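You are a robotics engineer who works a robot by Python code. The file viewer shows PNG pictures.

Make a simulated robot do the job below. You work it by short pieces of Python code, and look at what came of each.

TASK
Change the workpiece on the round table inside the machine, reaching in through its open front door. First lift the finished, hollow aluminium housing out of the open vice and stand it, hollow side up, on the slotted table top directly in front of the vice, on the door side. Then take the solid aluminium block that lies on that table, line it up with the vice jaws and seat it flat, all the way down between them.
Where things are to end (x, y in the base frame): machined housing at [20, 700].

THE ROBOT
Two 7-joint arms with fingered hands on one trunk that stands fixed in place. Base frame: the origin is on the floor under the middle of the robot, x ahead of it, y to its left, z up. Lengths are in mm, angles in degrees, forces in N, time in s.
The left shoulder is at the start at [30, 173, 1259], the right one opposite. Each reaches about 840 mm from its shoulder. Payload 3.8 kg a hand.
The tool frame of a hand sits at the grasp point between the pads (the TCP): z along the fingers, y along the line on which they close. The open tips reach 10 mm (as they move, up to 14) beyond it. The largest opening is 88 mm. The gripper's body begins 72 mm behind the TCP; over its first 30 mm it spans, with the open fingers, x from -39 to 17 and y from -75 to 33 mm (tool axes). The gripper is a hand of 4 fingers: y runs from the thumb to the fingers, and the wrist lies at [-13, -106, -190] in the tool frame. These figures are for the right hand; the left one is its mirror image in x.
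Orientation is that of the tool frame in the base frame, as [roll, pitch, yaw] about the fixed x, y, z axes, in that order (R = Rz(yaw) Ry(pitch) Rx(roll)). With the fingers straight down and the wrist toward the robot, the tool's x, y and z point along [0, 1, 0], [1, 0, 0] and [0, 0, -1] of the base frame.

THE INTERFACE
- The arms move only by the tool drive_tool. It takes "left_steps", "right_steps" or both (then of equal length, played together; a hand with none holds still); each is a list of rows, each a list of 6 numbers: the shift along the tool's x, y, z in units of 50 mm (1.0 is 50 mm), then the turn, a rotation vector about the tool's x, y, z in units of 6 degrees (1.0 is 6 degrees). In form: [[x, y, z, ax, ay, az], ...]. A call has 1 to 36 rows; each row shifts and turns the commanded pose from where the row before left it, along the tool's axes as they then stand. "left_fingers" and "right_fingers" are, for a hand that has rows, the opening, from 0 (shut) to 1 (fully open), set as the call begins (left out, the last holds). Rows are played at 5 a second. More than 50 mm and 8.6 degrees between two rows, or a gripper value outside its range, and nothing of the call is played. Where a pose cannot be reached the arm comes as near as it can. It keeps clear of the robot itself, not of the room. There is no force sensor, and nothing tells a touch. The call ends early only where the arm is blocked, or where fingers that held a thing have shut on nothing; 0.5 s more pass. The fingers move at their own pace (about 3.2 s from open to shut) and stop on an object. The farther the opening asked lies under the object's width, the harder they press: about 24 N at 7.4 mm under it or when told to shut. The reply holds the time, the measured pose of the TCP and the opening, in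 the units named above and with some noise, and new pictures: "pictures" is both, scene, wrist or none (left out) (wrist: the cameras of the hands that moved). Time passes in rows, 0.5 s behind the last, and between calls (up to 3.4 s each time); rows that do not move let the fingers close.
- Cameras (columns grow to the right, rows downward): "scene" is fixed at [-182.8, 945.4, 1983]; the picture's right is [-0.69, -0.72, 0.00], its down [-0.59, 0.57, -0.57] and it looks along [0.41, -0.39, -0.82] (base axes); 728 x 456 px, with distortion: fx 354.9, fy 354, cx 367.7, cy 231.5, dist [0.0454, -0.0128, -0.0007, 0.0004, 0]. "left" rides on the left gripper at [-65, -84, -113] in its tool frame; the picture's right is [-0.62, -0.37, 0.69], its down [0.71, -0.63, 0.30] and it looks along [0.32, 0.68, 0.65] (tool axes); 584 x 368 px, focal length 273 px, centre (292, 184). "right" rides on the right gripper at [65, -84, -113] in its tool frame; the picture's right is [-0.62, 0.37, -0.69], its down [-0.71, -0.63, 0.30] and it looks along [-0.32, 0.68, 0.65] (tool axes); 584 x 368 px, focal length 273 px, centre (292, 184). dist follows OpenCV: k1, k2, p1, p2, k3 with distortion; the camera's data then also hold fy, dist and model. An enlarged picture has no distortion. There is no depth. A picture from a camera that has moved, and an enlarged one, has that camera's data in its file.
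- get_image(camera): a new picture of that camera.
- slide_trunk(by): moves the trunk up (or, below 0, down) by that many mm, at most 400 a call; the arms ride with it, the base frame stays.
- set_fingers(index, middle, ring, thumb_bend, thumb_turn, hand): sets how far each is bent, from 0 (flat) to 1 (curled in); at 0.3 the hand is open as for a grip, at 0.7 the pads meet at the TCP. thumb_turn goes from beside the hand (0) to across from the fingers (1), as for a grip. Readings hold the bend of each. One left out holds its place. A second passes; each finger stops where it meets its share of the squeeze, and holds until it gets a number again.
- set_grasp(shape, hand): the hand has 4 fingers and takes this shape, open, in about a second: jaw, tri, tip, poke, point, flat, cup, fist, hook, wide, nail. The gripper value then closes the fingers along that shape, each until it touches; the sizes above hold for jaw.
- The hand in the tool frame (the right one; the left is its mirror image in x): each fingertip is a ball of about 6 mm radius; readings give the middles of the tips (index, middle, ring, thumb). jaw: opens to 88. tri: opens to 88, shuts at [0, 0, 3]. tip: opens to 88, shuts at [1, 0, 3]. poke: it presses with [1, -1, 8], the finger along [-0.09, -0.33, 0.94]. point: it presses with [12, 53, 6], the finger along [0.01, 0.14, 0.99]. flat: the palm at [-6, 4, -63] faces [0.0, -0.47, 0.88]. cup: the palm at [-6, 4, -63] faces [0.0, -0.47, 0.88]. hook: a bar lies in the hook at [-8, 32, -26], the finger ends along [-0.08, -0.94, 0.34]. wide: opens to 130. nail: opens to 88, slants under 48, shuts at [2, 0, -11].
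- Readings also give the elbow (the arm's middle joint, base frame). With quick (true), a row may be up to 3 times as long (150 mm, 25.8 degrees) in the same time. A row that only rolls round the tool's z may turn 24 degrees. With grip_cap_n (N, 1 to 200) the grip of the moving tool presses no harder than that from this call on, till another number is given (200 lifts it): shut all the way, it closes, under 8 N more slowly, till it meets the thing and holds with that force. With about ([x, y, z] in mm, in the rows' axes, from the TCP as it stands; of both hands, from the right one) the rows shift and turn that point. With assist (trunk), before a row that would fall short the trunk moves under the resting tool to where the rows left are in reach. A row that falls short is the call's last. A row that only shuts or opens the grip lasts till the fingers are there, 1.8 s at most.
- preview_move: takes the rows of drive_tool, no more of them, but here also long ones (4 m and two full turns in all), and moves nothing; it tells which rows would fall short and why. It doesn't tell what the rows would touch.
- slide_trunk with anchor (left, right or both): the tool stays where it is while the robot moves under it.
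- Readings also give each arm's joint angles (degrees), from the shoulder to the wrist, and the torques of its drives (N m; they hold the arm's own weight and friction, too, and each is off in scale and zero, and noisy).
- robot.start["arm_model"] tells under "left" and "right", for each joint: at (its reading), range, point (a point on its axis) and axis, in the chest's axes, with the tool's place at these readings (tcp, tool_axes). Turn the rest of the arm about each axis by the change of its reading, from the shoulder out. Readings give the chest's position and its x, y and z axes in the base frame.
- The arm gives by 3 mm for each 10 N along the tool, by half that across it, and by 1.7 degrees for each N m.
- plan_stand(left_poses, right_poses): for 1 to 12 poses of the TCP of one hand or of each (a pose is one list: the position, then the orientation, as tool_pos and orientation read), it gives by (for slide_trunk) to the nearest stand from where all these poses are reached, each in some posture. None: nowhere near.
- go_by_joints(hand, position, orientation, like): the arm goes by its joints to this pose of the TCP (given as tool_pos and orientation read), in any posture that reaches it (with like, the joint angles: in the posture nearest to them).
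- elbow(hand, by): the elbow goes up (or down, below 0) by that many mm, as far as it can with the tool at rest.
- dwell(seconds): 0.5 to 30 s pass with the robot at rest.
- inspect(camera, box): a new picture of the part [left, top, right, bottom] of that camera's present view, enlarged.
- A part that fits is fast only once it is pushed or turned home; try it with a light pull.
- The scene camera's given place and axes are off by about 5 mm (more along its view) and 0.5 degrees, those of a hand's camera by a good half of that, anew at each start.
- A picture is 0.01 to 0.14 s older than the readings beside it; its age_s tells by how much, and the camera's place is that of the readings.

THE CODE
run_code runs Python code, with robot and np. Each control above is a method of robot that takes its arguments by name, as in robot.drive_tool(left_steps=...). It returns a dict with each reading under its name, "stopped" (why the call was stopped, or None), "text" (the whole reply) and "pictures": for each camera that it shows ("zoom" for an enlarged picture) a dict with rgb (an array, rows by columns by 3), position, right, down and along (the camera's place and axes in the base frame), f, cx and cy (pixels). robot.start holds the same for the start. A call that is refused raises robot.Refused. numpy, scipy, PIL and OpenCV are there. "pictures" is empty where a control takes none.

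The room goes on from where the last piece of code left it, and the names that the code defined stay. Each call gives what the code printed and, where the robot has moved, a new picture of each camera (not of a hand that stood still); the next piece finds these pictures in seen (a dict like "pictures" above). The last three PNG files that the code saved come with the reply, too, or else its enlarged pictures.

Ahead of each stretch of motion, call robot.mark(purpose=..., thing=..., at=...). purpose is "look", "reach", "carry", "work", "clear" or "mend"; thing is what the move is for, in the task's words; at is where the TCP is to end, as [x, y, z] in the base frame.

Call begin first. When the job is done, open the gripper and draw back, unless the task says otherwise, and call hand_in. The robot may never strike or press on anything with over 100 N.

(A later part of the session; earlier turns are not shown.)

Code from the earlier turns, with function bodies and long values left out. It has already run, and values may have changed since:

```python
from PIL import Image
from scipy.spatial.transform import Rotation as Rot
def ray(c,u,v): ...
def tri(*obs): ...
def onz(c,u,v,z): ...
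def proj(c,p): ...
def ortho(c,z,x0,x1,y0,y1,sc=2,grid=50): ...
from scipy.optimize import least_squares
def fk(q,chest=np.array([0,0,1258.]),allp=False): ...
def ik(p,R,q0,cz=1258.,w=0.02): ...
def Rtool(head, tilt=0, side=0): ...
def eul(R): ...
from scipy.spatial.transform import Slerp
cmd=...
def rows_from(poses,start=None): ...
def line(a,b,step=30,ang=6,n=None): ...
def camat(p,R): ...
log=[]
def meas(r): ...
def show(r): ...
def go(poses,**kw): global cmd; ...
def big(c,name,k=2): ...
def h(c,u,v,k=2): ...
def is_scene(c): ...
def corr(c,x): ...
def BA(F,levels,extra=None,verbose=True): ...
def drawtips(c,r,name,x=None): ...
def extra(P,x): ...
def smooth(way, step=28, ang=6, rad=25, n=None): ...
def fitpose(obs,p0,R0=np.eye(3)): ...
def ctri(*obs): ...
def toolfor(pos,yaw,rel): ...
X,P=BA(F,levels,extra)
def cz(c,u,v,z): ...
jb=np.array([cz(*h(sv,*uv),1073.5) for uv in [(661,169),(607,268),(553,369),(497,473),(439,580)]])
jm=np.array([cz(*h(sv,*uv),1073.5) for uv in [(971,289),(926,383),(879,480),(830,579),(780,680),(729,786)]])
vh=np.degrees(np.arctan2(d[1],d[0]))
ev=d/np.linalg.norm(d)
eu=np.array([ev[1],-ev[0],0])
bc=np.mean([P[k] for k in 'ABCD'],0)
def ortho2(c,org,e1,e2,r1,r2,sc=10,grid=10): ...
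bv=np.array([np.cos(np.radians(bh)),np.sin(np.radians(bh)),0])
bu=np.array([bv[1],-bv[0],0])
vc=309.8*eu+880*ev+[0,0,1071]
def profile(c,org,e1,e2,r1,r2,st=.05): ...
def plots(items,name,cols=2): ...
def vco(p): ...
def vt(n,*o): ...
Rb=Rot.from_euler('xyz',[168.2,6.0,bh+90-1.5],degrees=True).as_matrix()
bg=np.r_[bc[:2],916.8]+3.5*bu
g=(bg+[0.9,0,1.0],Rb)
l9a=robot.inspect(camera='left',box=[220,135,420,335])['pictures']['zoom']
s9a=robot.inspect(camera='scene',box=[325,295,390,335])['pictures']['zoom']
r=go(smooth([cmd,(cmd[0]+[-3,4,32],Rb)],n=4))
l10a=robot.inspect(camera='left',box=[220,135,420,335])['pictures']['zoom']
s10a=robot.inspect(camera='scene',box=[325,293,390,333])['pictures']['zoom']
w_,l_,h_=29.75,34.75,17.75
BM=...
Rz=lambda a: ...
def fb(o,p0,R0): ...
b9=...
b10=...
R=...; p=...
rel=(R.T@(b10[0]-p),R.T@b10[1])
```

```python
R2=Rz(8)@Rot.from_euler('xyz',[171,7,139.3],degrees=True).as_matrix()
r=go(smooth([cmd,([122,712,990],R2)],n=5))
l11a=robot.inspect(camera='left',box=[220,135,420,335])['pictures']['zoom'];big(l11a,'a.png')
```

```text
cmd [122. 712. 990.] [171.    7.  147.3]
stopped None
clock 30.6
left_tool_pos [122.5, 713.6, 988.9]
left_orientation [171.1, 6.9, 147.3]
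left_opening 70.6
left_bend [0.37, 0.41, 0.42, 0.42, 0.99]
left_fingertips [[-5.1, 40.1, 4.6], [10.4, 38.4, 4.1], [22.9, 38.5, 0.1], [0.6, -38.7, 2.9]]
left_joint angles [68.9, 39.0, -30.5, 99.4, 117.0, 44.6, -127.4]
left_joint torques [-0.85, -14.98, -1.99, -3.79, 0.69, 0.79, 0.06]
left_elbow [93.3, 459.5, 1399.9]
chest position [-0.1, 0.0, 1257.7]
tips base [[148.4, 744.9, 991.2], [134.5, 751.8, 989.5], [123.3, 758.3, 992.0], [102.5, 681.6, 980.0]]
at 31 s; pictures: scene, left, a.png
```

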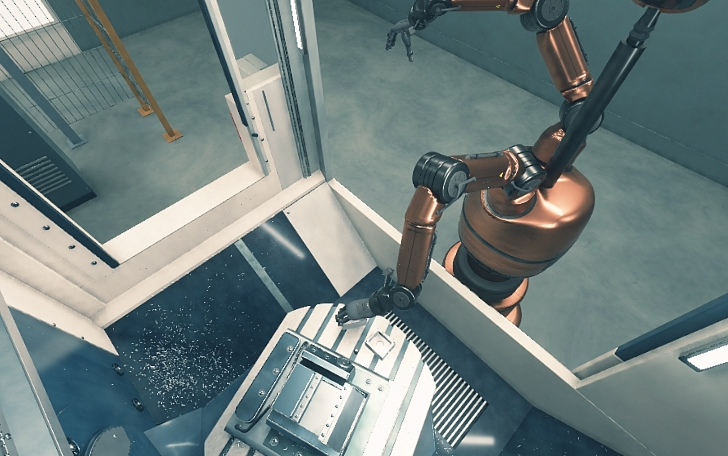

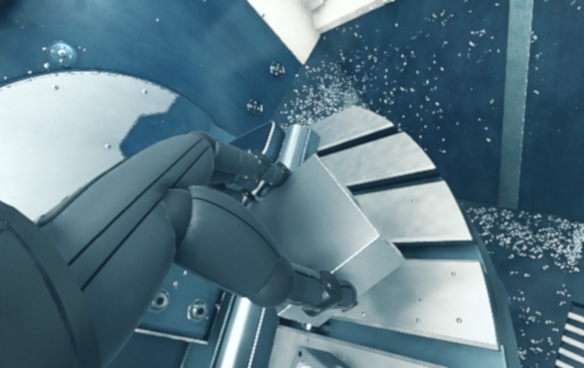

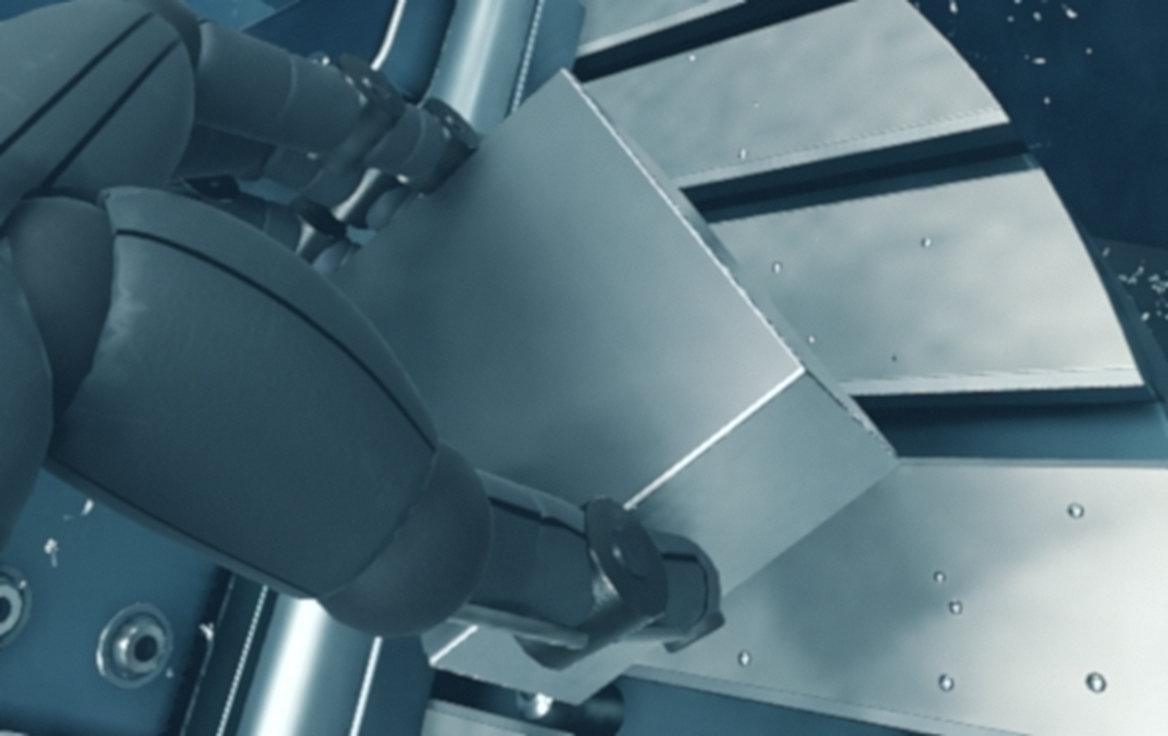

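```python
def inhand(bb,rr):
    p,R=meas(rr);print('tips in block',((p+np.array(rr['left_fingertips'])@R.T-bb[0])@bb[1]).round(1).tolist(),eul(bb[1].T@R).round(1))
    return (R.T@(bb[0]-p),R.T@bb[1])
bb=fb([('A',h(l10a,559,66)),('B',h(l10a,809,352)),('C',h(l10a,440,658)),('Bb',h(l10a,905,447)),('Cb',h(l10a,591,699))],*b10);inhand(bb,log[-2])
b11=fb([('A',h(l11a,564,69)),('B',h(l11a,806,370)),('C',h(l11a,430,664)),('Bb',h(l11a,900,459)),('Cb',h(l11a,579,703))],*b10);rel=inhand(b11,log[-1])
def vpose(u,v,z,roll=0,pitch=0,yaw=0):
    # block pose in the vice frame -> tool pose. roll>0: +u side down; pitch>0: far end up
    Rk=Rot.from_euler('xyz',[pitch,roll,vh-90+yaw],degrees=True).as_matrix();Rt=Rk@rel[1].T
    return np.r_[(vc+u*eu+v*ev)[:2],z]-Rt@rel[0],Rt
for v in (-8,-12,-16):
  for pitch in (0,2):
   for z in (1105,1085,1062):
    t=vpose(0,v,z,0,pitch);print(v,pitch,z,t[0].round(),robot.preview_move(left_steps=rows_from([([100,730,1130],Rtool(70,5)),t]))['text'].split('\n')[0][:170])
```

```text
fit [133.8 701.3 937.3] [  7.1   4.1 -35.4] [ 0.1 -0.1 -0.4  0.   0.7  0.   0.5 -0.2 -0.8  0.2]
tips in block [[11.1, 38.4, 11.3], [-4.8, 36.6, 8.9], [-17.7, 35.9, 11.0], [2.6, -40.7, 6.7]] [175.2  10.4 175.9]
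fit [121.1 717.8 977.3] [  4.7   3.8 -29.6] [-0.7 -0.4 -0.3 -0.2  0.7 -0.3  0.4  1.  -0.3 -0. ]
tips in block [[9.4, 38.1, 11.4], [-6.0, 37.0, 8.9], [-19.0, 37.3, 10.4], [1.5, -40.3, 6.2]] [175.7  10.9 177.8]
-8 0 1105 [  -6.  924. 1117.] every row is in reach
-8 0 1085 [  -6.  924. 1097.] every row is in reach
-8 0 1062 [  -6.  924. 1074.] every row is in reach
-8 2 1105 [  -6.  924. 1117.] every row is in reach
-8 2 1085 [  -6.  924. 1097.] every row is in reach
-8 2 1062 [  -6.  924. 1074.] every row is in reach
-12 0 1105 [  -4.  921. 1117.] every row is in reach
-12 0 1085 [  -4.  921. 1097.] every row is in reach
-12 0 1062 [  -4.  921. 1074.] every row is in reach
-12 2 1105 [  -4.  920. 1117.] every row is in reach
-12 2 1085 [  -4.  920. 1097.] every row is in reach
-12 2 1062 [  -4.  920. 1074.] every row is in reach
-16 0 1105 [  -3.  917. 1117.] every row is in reach
-16 0 1085 [  -3.  917. 1097.] every row is in reach
-16 0 1062 [  -3.  917. 1074.] every row is in reach
-16 2 1105 [  -3.  916. 1117.] every row is in reach
-16 2 1085 [  -3.  916. 1097.] every row is in reach
-16 2 1062 [  -3.  916. 1074.] every row is in reach
at 31 s; pictures: scene
```

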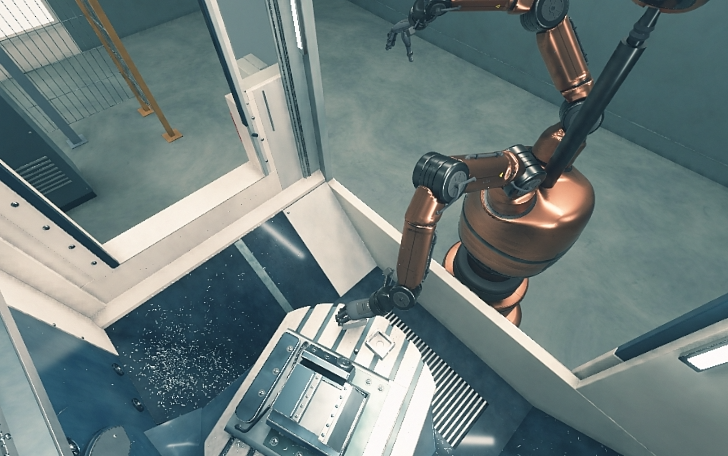

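```python
t=vpose(0,-12,1102)
sl=Slerp([0,1],Rot.from_matrix([cmd[1],t[1]]))
path=smooth([cmd,([102,742,1095],sl(.3).as_matrix()),([58,815,1142],sl(.68).as_matrix()),(t[0]+[8,-22,16],sl(.97).as_matrix()),t],step=20,ang=5,rad=30)
print(np.array([p for p,_ in path]).round().tolist())
pv=robot.preview_move(left_steps=rows_from(path+[vpose(0,-12,1062)]))['text'];print(pv)
if pv.startswith('every'):
    robot.mark(purpose='carry',thing='solid aluminium block',at=vpose(0,-12,1062)[0].round().tolist())
    r=go(path)
    def look():
        la=robot.inspect(camera='left',box=[250,140,470,368])['pictures']['zoom'];big(la,'a.png',3)
        sa=robot.inspect(camera='scene',box=[295,375,350,425])['pictures']['zoom'];big(sa,'b.png')
        return la,sa
    l12,s12=look()
```

```text
[[120.0, 714.0, 998.0], [117.0, 719.0, 1014.0], [114.0, 724.0, 1033.0], [110.0, 730.0, 1051.0], [107.0, 735.0, 1070.0], [102.0, 743.0, 1086.0], [95.0, 753.0, 1100.0], [87.0, 766.0, 1111.0], [78.0, 781.0, 1120.0], [69.0, 796.0, 1129.0], [60.0, 811.0, 1136.0], [50.0, 827.0, 1139.0], [40.0, 843.0, 1138.0], [29.0, 859.0, 1136.0], [19.0, 876.0, 1133.0], [9.0, 892.0, 1129.0], [0.0, 908.0, 1123.0], [-3.0, 917.0, 1117.0], [-4.0, 921.0, 1114.0]]
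every row is in reach
left fingertips at the last pose, as now bent (base frame): [[-13.0, 961.0, 1073.0], [-26.0, 954.0, 1071.0], [-39.0, 949.0, 1072.0], [6.0, 884.0, 1068.0]]
cmd [  -4.4  920.6 1114. ] [ 175.7   10.9 -162.1]
stopped None
clock 35.0
left_tool_pos [-3.7, 920.9, 1114.5]
left_orientation [175.3, 10.8, -162.3]
left_opening 71.3
left_bend [0.36, 0.41, 0.42, 0.42, 0.99]
left_fingertips [[-5.2, 40.6, 5.2], [8.9, 37.9, 3.1], [23.8, 37.0, 0.7], [-0.1, -39.1, 3.0]]
left_joint angles [82.4, 59.5, -57.0, 27.0, 62.8, 42.4, 2.2]
left_joint torques [-0.11, -20.61, -2.79, -4.15, 0.4, -1.12, 0.07]
left_elbow [37.6, 496.0, 1297.5]
chest position [-0.7, 0.5, 1258.1]
tips base [[-10.9, 961.5, 1113.7], [-23.6, 954.5, 1112.8], [-37.6, 948.8, 1112.3], [9.3, 884.4, 1108.4]]
at 35 s; pictures: scene, left, a.png, b.png
```

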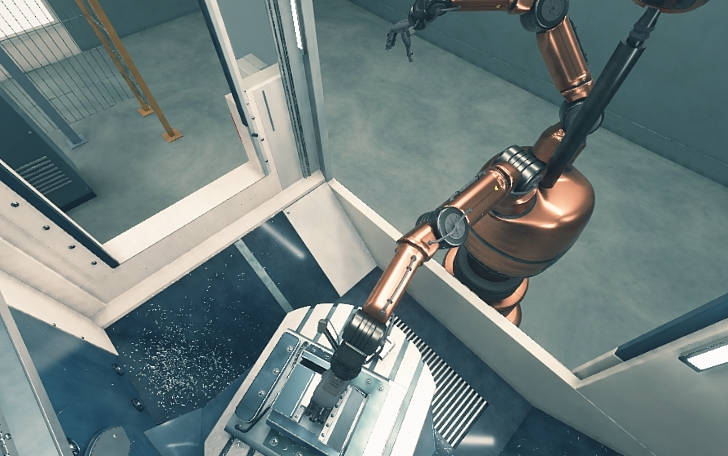

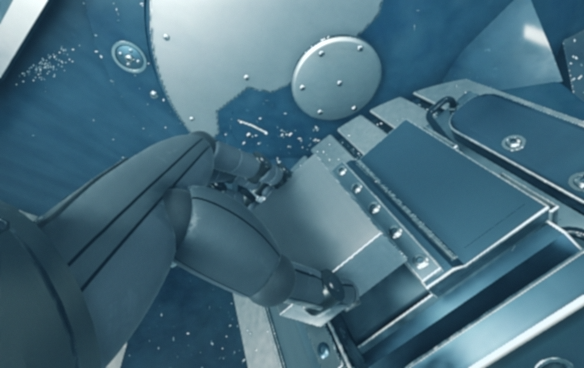

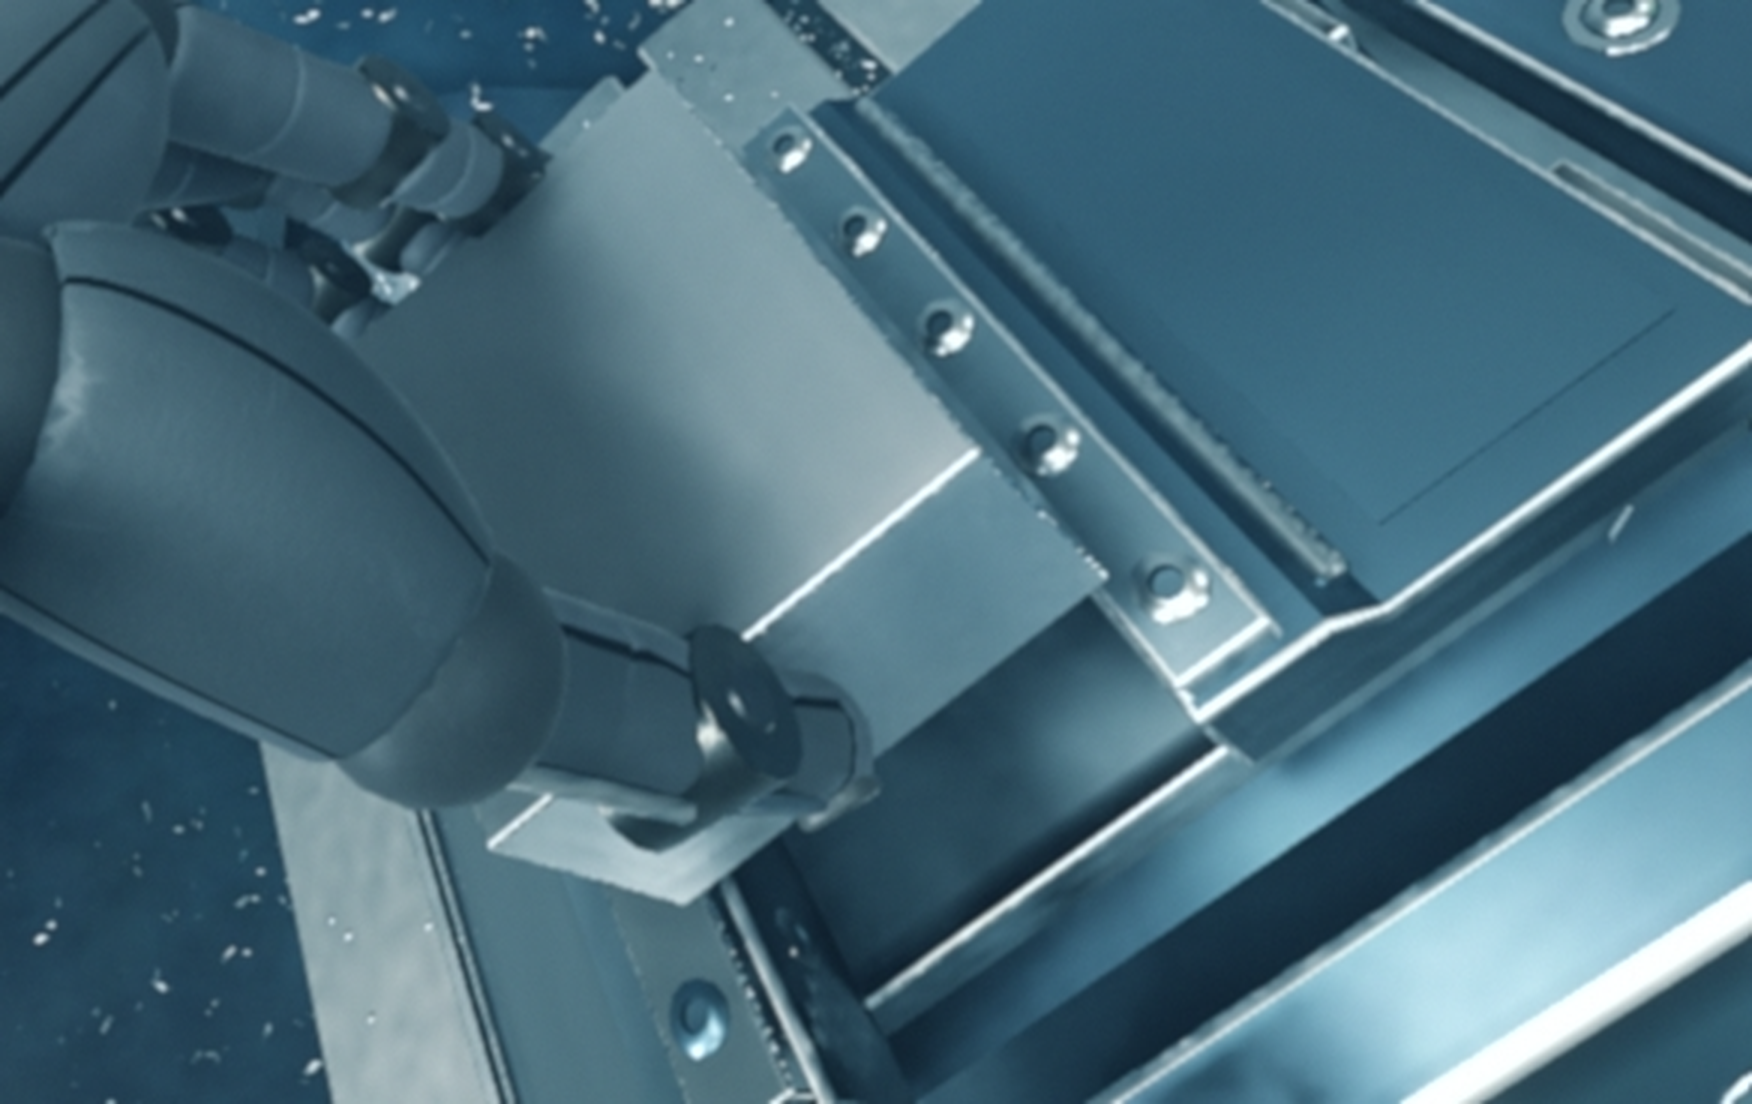

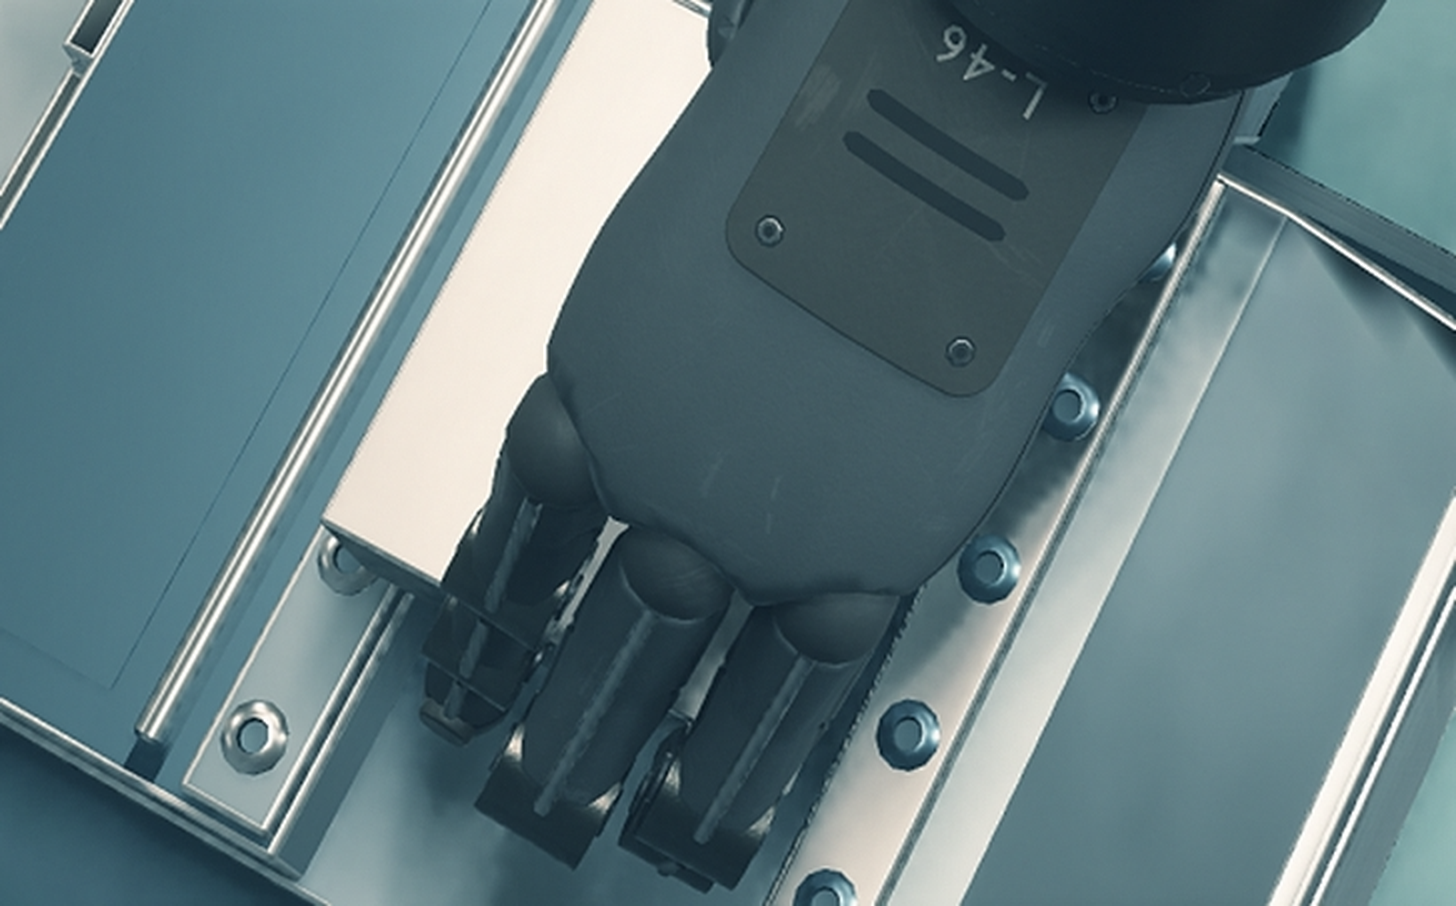

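```python
def V(u,v,z): return np.r_[(vc+u*eu+v*ev)[:2],z]
JP={f'p{i+1}':jb[i] for i in range(5)};JP.update({f'm{i+1}':jm[i] for i in range(6)})
JP.update({'sc':V(29.9,-53.6,1071.9),'sc2':V(41.4,-53.4,1071.7),'st':V(29.1,-56.0,1066.4),'in':V(46,-55.6,1065.7),'cv3':P['cv3'],'rod':V(50.8,-50.3,1062.8)})
def shift(c,d):
    o=dict(c);Rd=Rot.from_rotvec(np.radians(d[3:])).as_matrix();o['position']=c['position']+d[:3]
    for k in('right','down','along'): o[k]=Rd@c[k]
    return o
def reloc(obs):
    def f(d): return np.r_[np.concatenate([proj(corr(shift(o[0],d),X),JP[k])-o[1:] for k,o in obs]),d/np.array([1,1,1,.15,.15,.15])*.7]
    r=least_squares(f,np.zeros(6));print('reloc',r.x.round(2),r.fun[:-6].round(1));return r.x
H3=lambda c,u,v:h(c,u,v,3)
d12=reloc([('p1',H3(l12,1164,580)),('p2',H3(l12,1041,437)),('p3',H3(l12,940,324)),('p4',H3(l12,857,227)),('p5',H3(l12,786,146)),('m1',H3(l12,689,1018)),('sc',H3(l12,1178,686)),('sc2',H3(l12,1266,620)),('st',H3(l12,1199,720)),('in',H3(l12,1328,625)),('cv3',H3(l12,1619,10))])
c=shift(l12,d12)
b12=fb([('A',H3(c,651,70)),('B',H3(c,979,451)),('C',H3(c,489,849)),('Bb',H3(c,1108,580)),('Cb',H3(c,685,905)),('A',h(s12,322,521))],V(0,-12,1102),Rz(20))
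print(vco(b12[0]));inhand(b12,log[-1])
za=robot.inspect(camera='left',box=[365,232,455,300])['pictures']['zoom'];big(za,'a.png')
zb=robot.inspect(camera='left',box=[270,300,380,368])['pictures']['zoom'];big(zb,'b.png')
zc=robot.inspect(camera='left',box=[260,215,470,368])['pictures']['zoom']
ez=np.array([0,0,1.]);vf=vco(b12[0])[1]-35
Image.fromarray(ortho2(shift(zc,d12),V(0,vf,1072),eu,ez,(-50,50),(-35,55),12)).save('c.png')
```

```text
reloc [-0.36  0.94  0.78  0.35  0.04  0.08] [ 0.2  0.5 -0.2 -0.3 -0.4 -1.1 -0.8 -1.1 -0.8 -1.5  3.   0.1 -0.8 -0.
 -0.7  0.3 -0.1  0.7  0.1  1.   0.   0.7]
fit [  -5.6  922.4 1103.1] [-0.  -0.5 20.9] [ 1.2 -1.9  0.3  0.7 -0.7  1.   0.6 -0.7 -0.2  0.5  0.1  1.2]
[   2.   -11.9 1103.1]
tips in block [[9.1, 38.4, 10.5], [-5.2, 36.4, 9.8], [-20.4, 36.1, 9.4], [0.4, -40.8, 5.3]] [175.3  10.3 176.8]
at 35 s; pictures: a.png, b.png, c.png
```

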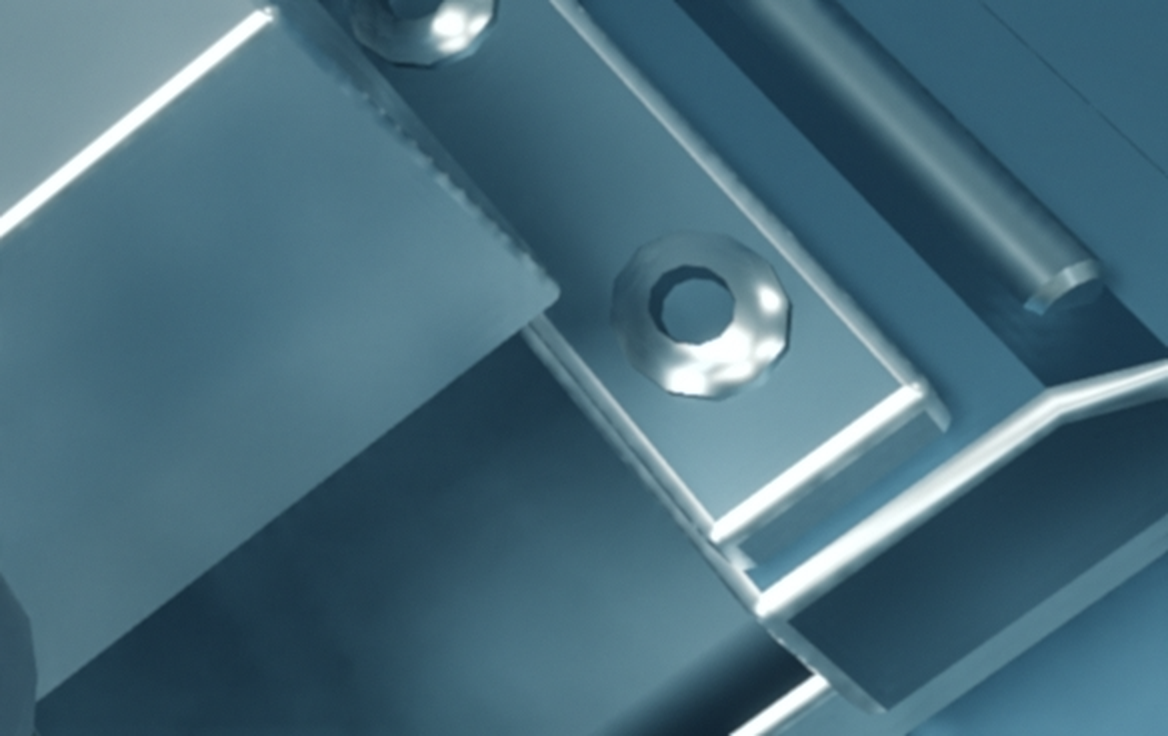

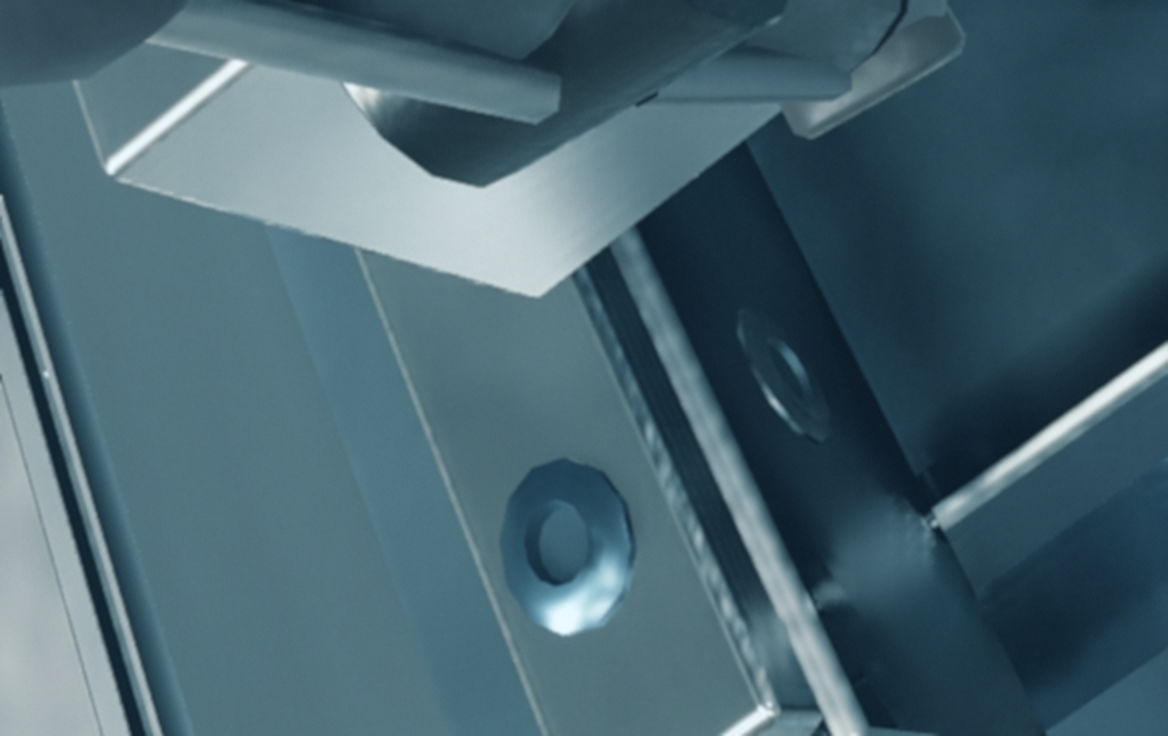

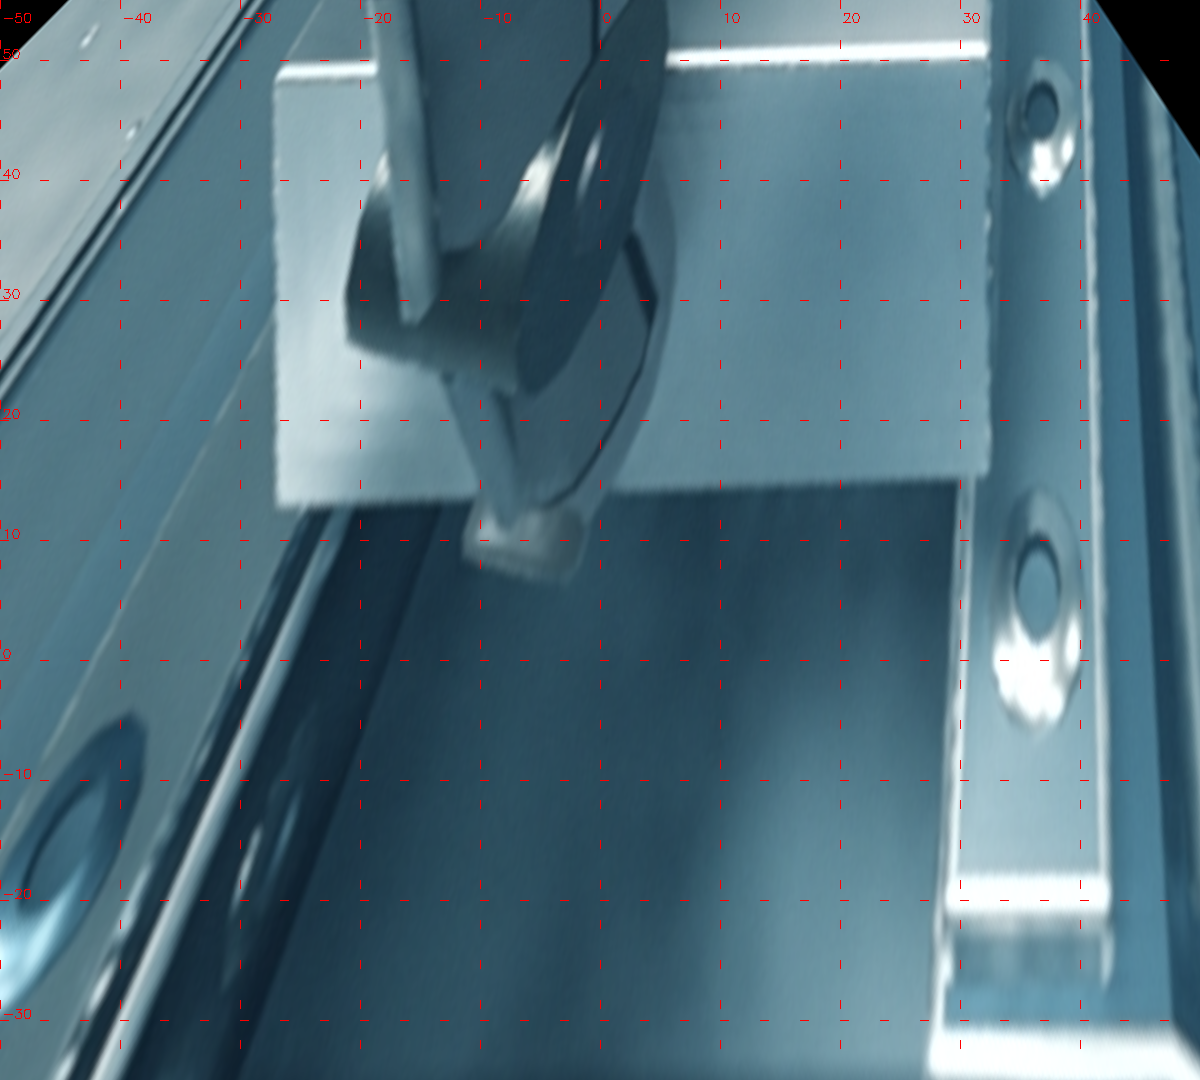

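```python
def target(bb,rr,u,v,z,roll=0,pitch=0,yaw=0,keep=1.0):
    # tool command that brings the block to a vice-frame pose; keeps the present command-to-measured offset
    p,R=meas(rr);relp,relR=R.T@(bb[0]-p),R.T@bb[1]
    Rk=Rot.from_euler('xyz',[pitch,roll,vh-90+yaw],degrees=True).as_matrix();Rt=Rk@relR.T
    return V(u,v,z)-Rt@relp+keep*(cmd[0]-p),Rot.from_rotvec(keep*Rot.from_matrix(cmd[1]@R.T).as_rotvec()).as_matrix()@Rt
t=target(b12,log[-1],-0.2,-12,1093)
r=go(smooth([cmd,t],n=4))
l13,s13=look()
```

```text
cmd [  -6.4  919.7 1103.9] [ 175.7   10.4 -162.9]
stopped None
clock 36.2
left_tool_pos [-6.0, 919.9, 1104.9]
left_orientation [175.6, 10.4, -162.8]
left_opening 71.4
left_bend [0.36, 0.41, 0.42, 0.42, 0.99]
left_fingertips [[-5.2, 40.6, 5.2], [8.9, 37.9, 3.1], [22.4, 36.7, 1.1], [-0.1, -39.1, 3.0]]
left_joint angles [82.6, 60.1, -56.3, 27.4, 62.9, 41.8, 0.9]
left_joint torques [0.08, -20.49, -2.93, -4.28, 0.35, -1.02, 0.12]
left_elbow [37.2, 498.4, 1294.4]
chest position [-0.8, 0.6, 1258.1]
tips base [[-12.8, 960.6, 1103.8], [-25.6, 953.6, 1103.1], [-38.2, 948.3, 1102.5], [6.6, 883.2, 1099.0]]
at 36 s; pictures: scene, left, a.png, b.png
```

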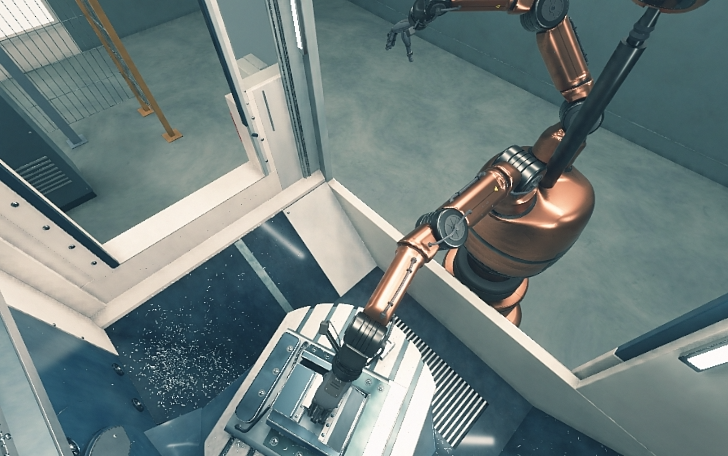

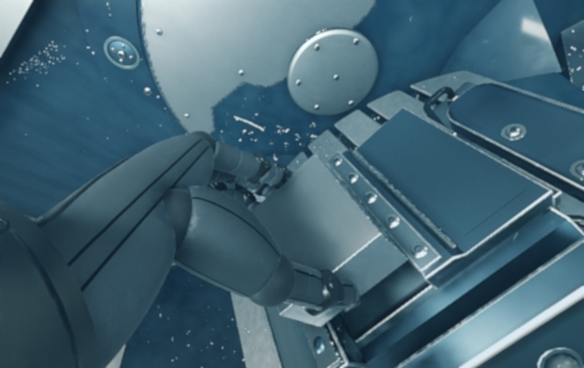

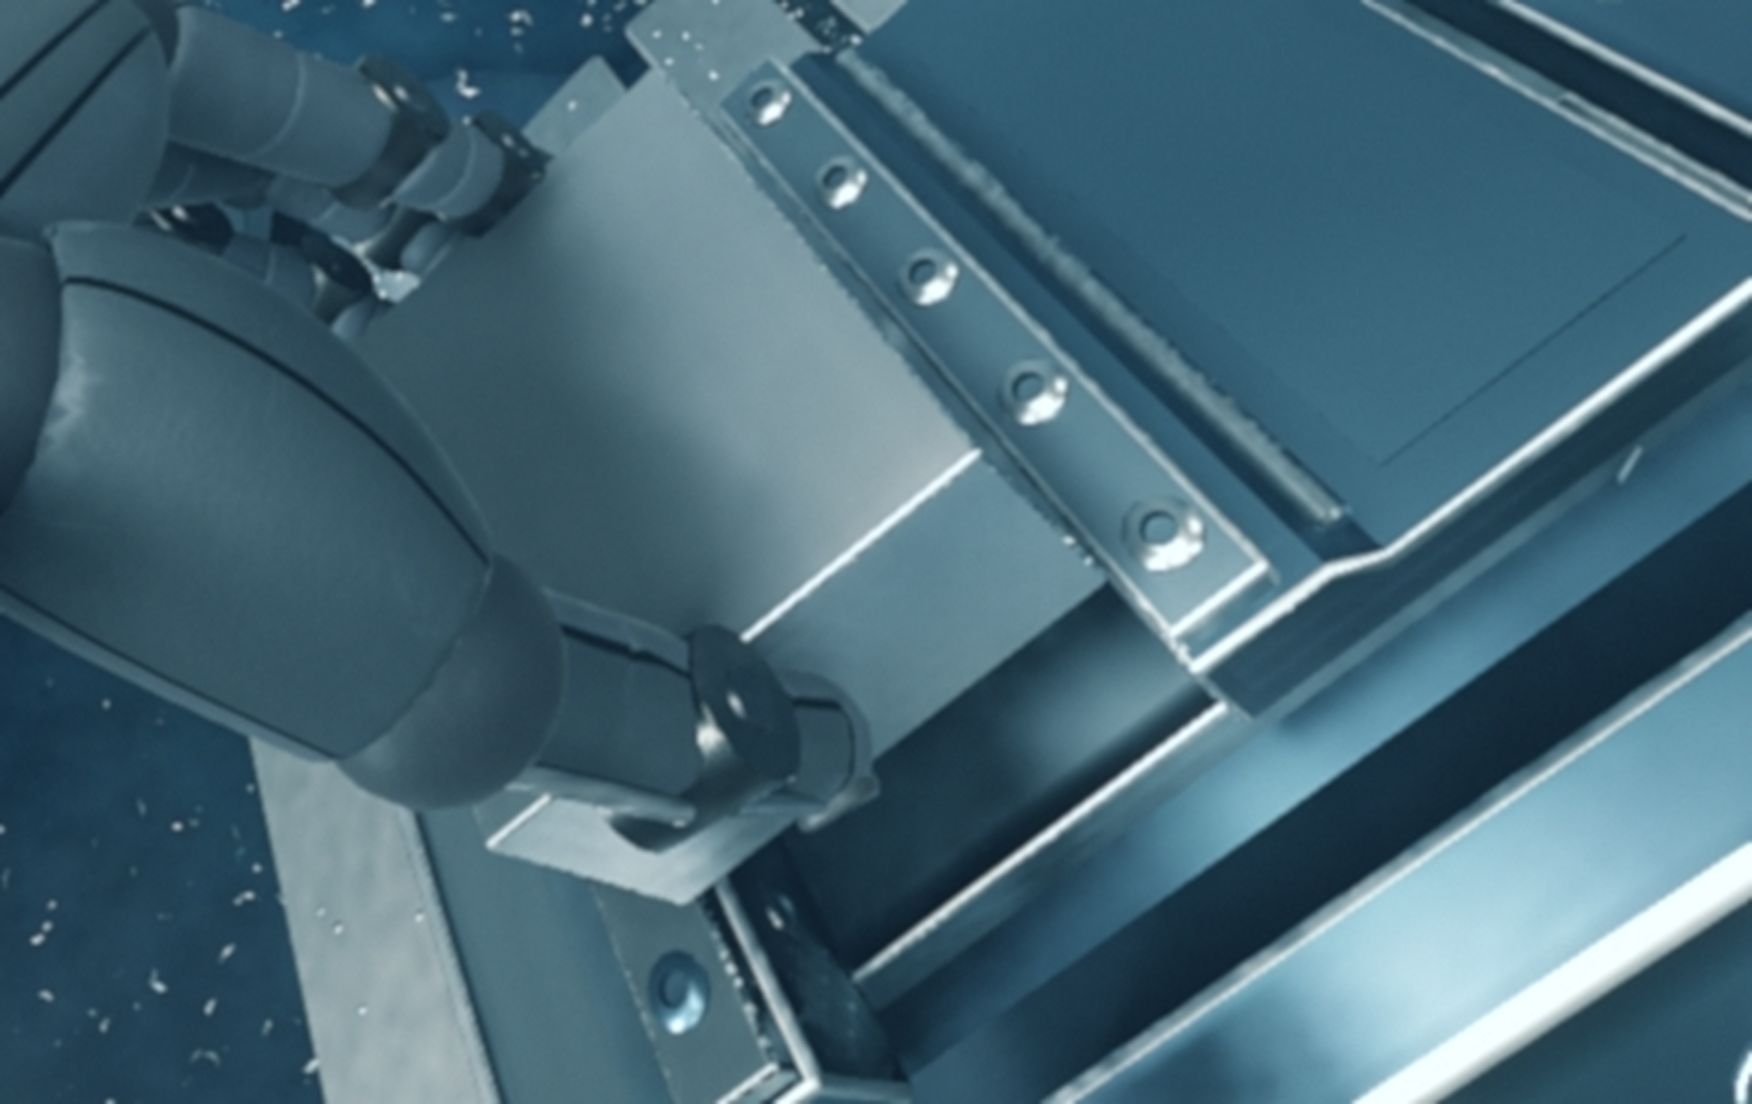

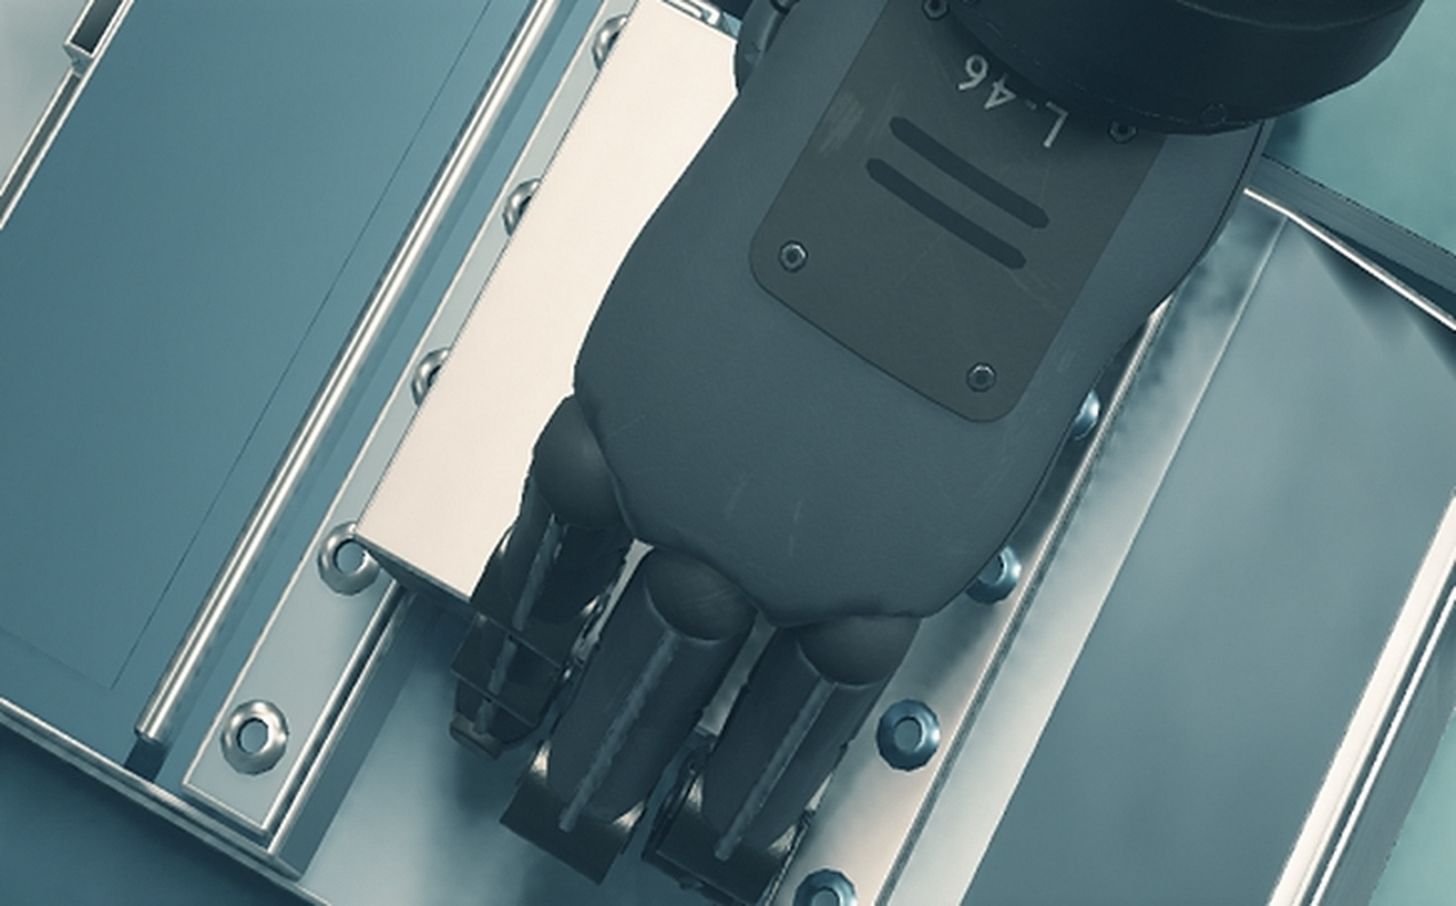

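```python
def fitall(l,s,J,B,S):
    d=reloc([(k,H3(l,*uv)) for k,uv in J.items()]);c=shift(l,d)
    b=fb([(k,H3(c,*uv)) for k,uv in B.items()]+[(k,h(s,*uv)) for k,uv in S.items()],V(0,-12,1102),Rz(20))
    print('block',vco(b[0]),'pitch,roll,yaw',(eul(b[1])-[0,0,vh-90]).round(2));inhand(b,log[-1])
    print({k:vco(b[0]+b[1]@BM[k]).tolist() for k in ('Ab','Bb','Cb','Db')})
    return b,d
b13,d13=fitall(l13,s13,{'p1':(1157,527),'p2':(1027,385),'p3':(923,273),'p4':(837,179),'p5':(765,99),'m1':(672,989),'sc':(1172,634),'sc2':(1262,564),'st':(1194,670),'in':(1325,571)},
 {'A':(651,70),'B':(979,452),'C':(489,849),'Bb':(1108,581),'Cb':(685,905)},{'A':(354,531)})
def section(b,d,name='c.png'):
    zc=robot.inspect(camera='left',box=[260,215,470,368])['pictures']['zoom']
    vf=vco(b[0]+b[1]@[0,-35,-18])[1]
    Image.fromarray(ortho2(shift(zc,d),V(0,vf,1072),eu,ez,(-50,50),(-35,45),14)).save(name)
section(b13,d13)
```

```text
reloc [ 0.49  0.27  1.41  0.4  -0.11  0.05] [-0.2  0.2  0.1 -0.4 -0.3 -0.8 -0.5 -1.1 -0.7 -1.1  2.5  0.1 -1.   0.3
 -0.7  0.4 -0.1  0.8  0.6  0.4]
fit [  -7.8  920.6 1094.4] [-0.2 -0.1 20.3] [ 1.3 -2.1  0.3  0.8 -0.8  1.2  0.7 -0.8 -0.3  0.4  0.1  1.3]
block [-6.0000e-01 -1.2800e+01  1.0944e+03] pitch,roll,yaw [-0.24 -0.12  0.15]
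tips in block [[9.1, 39.2, 9.6], [-5.2, 37.1, 8.9], [-18.9, 36.5, 8.4], [0.5, -40.1, 4.5]] [175.4  10.3 176.9]
{'Ab': [29.1, 21.9, 1076.5], 'Bb': [29.3, -47.6, 1076.8], 'Cb': [-30.2, -47.7, 1076.7], 'Db': [-30.4, 21.8, 1076.4]}
at 36 s; pictures: c.png
```

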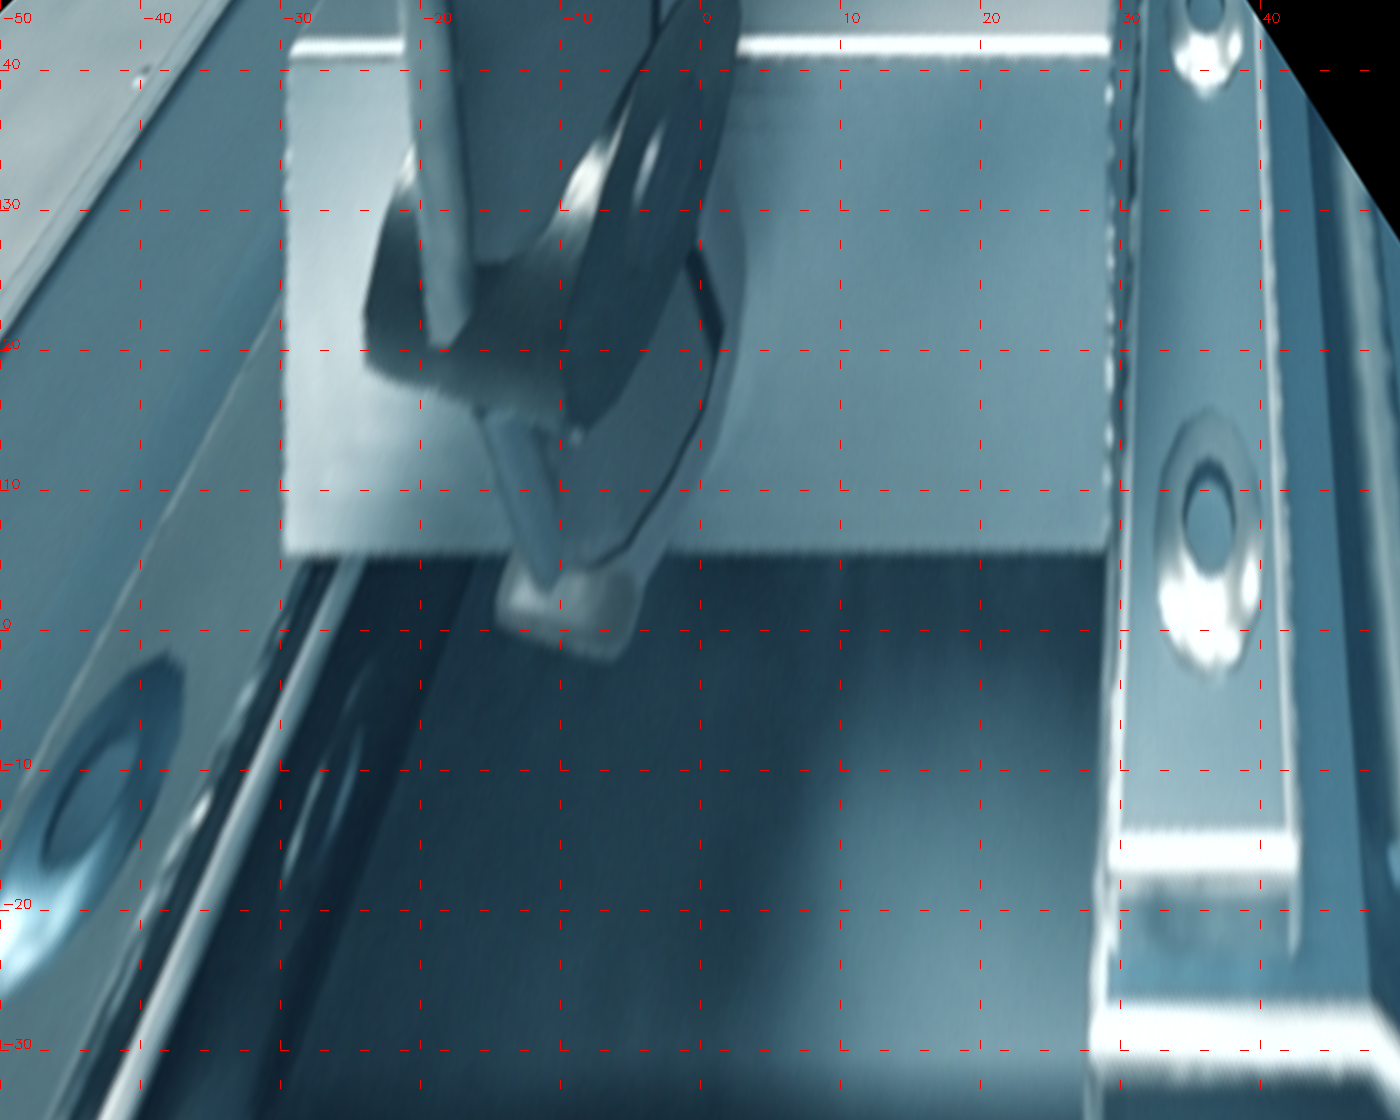

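```python
c0_=cmd[0].copy()
r=go([(c0_+eu*.45-ez*dz,cmd[1]) for dz in (2.5,4.5,6,7.5,9,10)])
l14,s14=look()
```

```text
cmd [  -6.   919.9 1093.9] [ 175.7   10.4 -162.9]
stopped None
clock 37.6
left_tool_pos [-5.3, 920.9, 1096.8]
left_orientation [175.3, 10.3, -162.8]
left_opening 71.3
left_bend [0.36, 0.41, 0.42, 0.42, 0.99]
left_fingertips [[-5.2, 40.6, 5.2], [8.9, 37.9, 3.1], [22.4, 36.7, 1.1], [-0.1, -39.1, 3.0]]
left_joint angles [83.0, 61.1, -56.1, 26.5, 62.8, 41.1, 1.2]
left_joint torques [2.63, -15.69, -3.18, -1.52, -0.31, -0.42, 0.1]
left_elbow [38.9, 496.0, 1287.5]
chest position [-1.0, -0.3, 1258.1]
tips base [[-12.2, 961.6, 1095.9], [-24.9, 954.6, 1095.2], [-37.5, 949.3, 1094.7], [7.3, 884.3, 1090.7]]
at 38 s; pictures: scene, left, a.png, b.png
```

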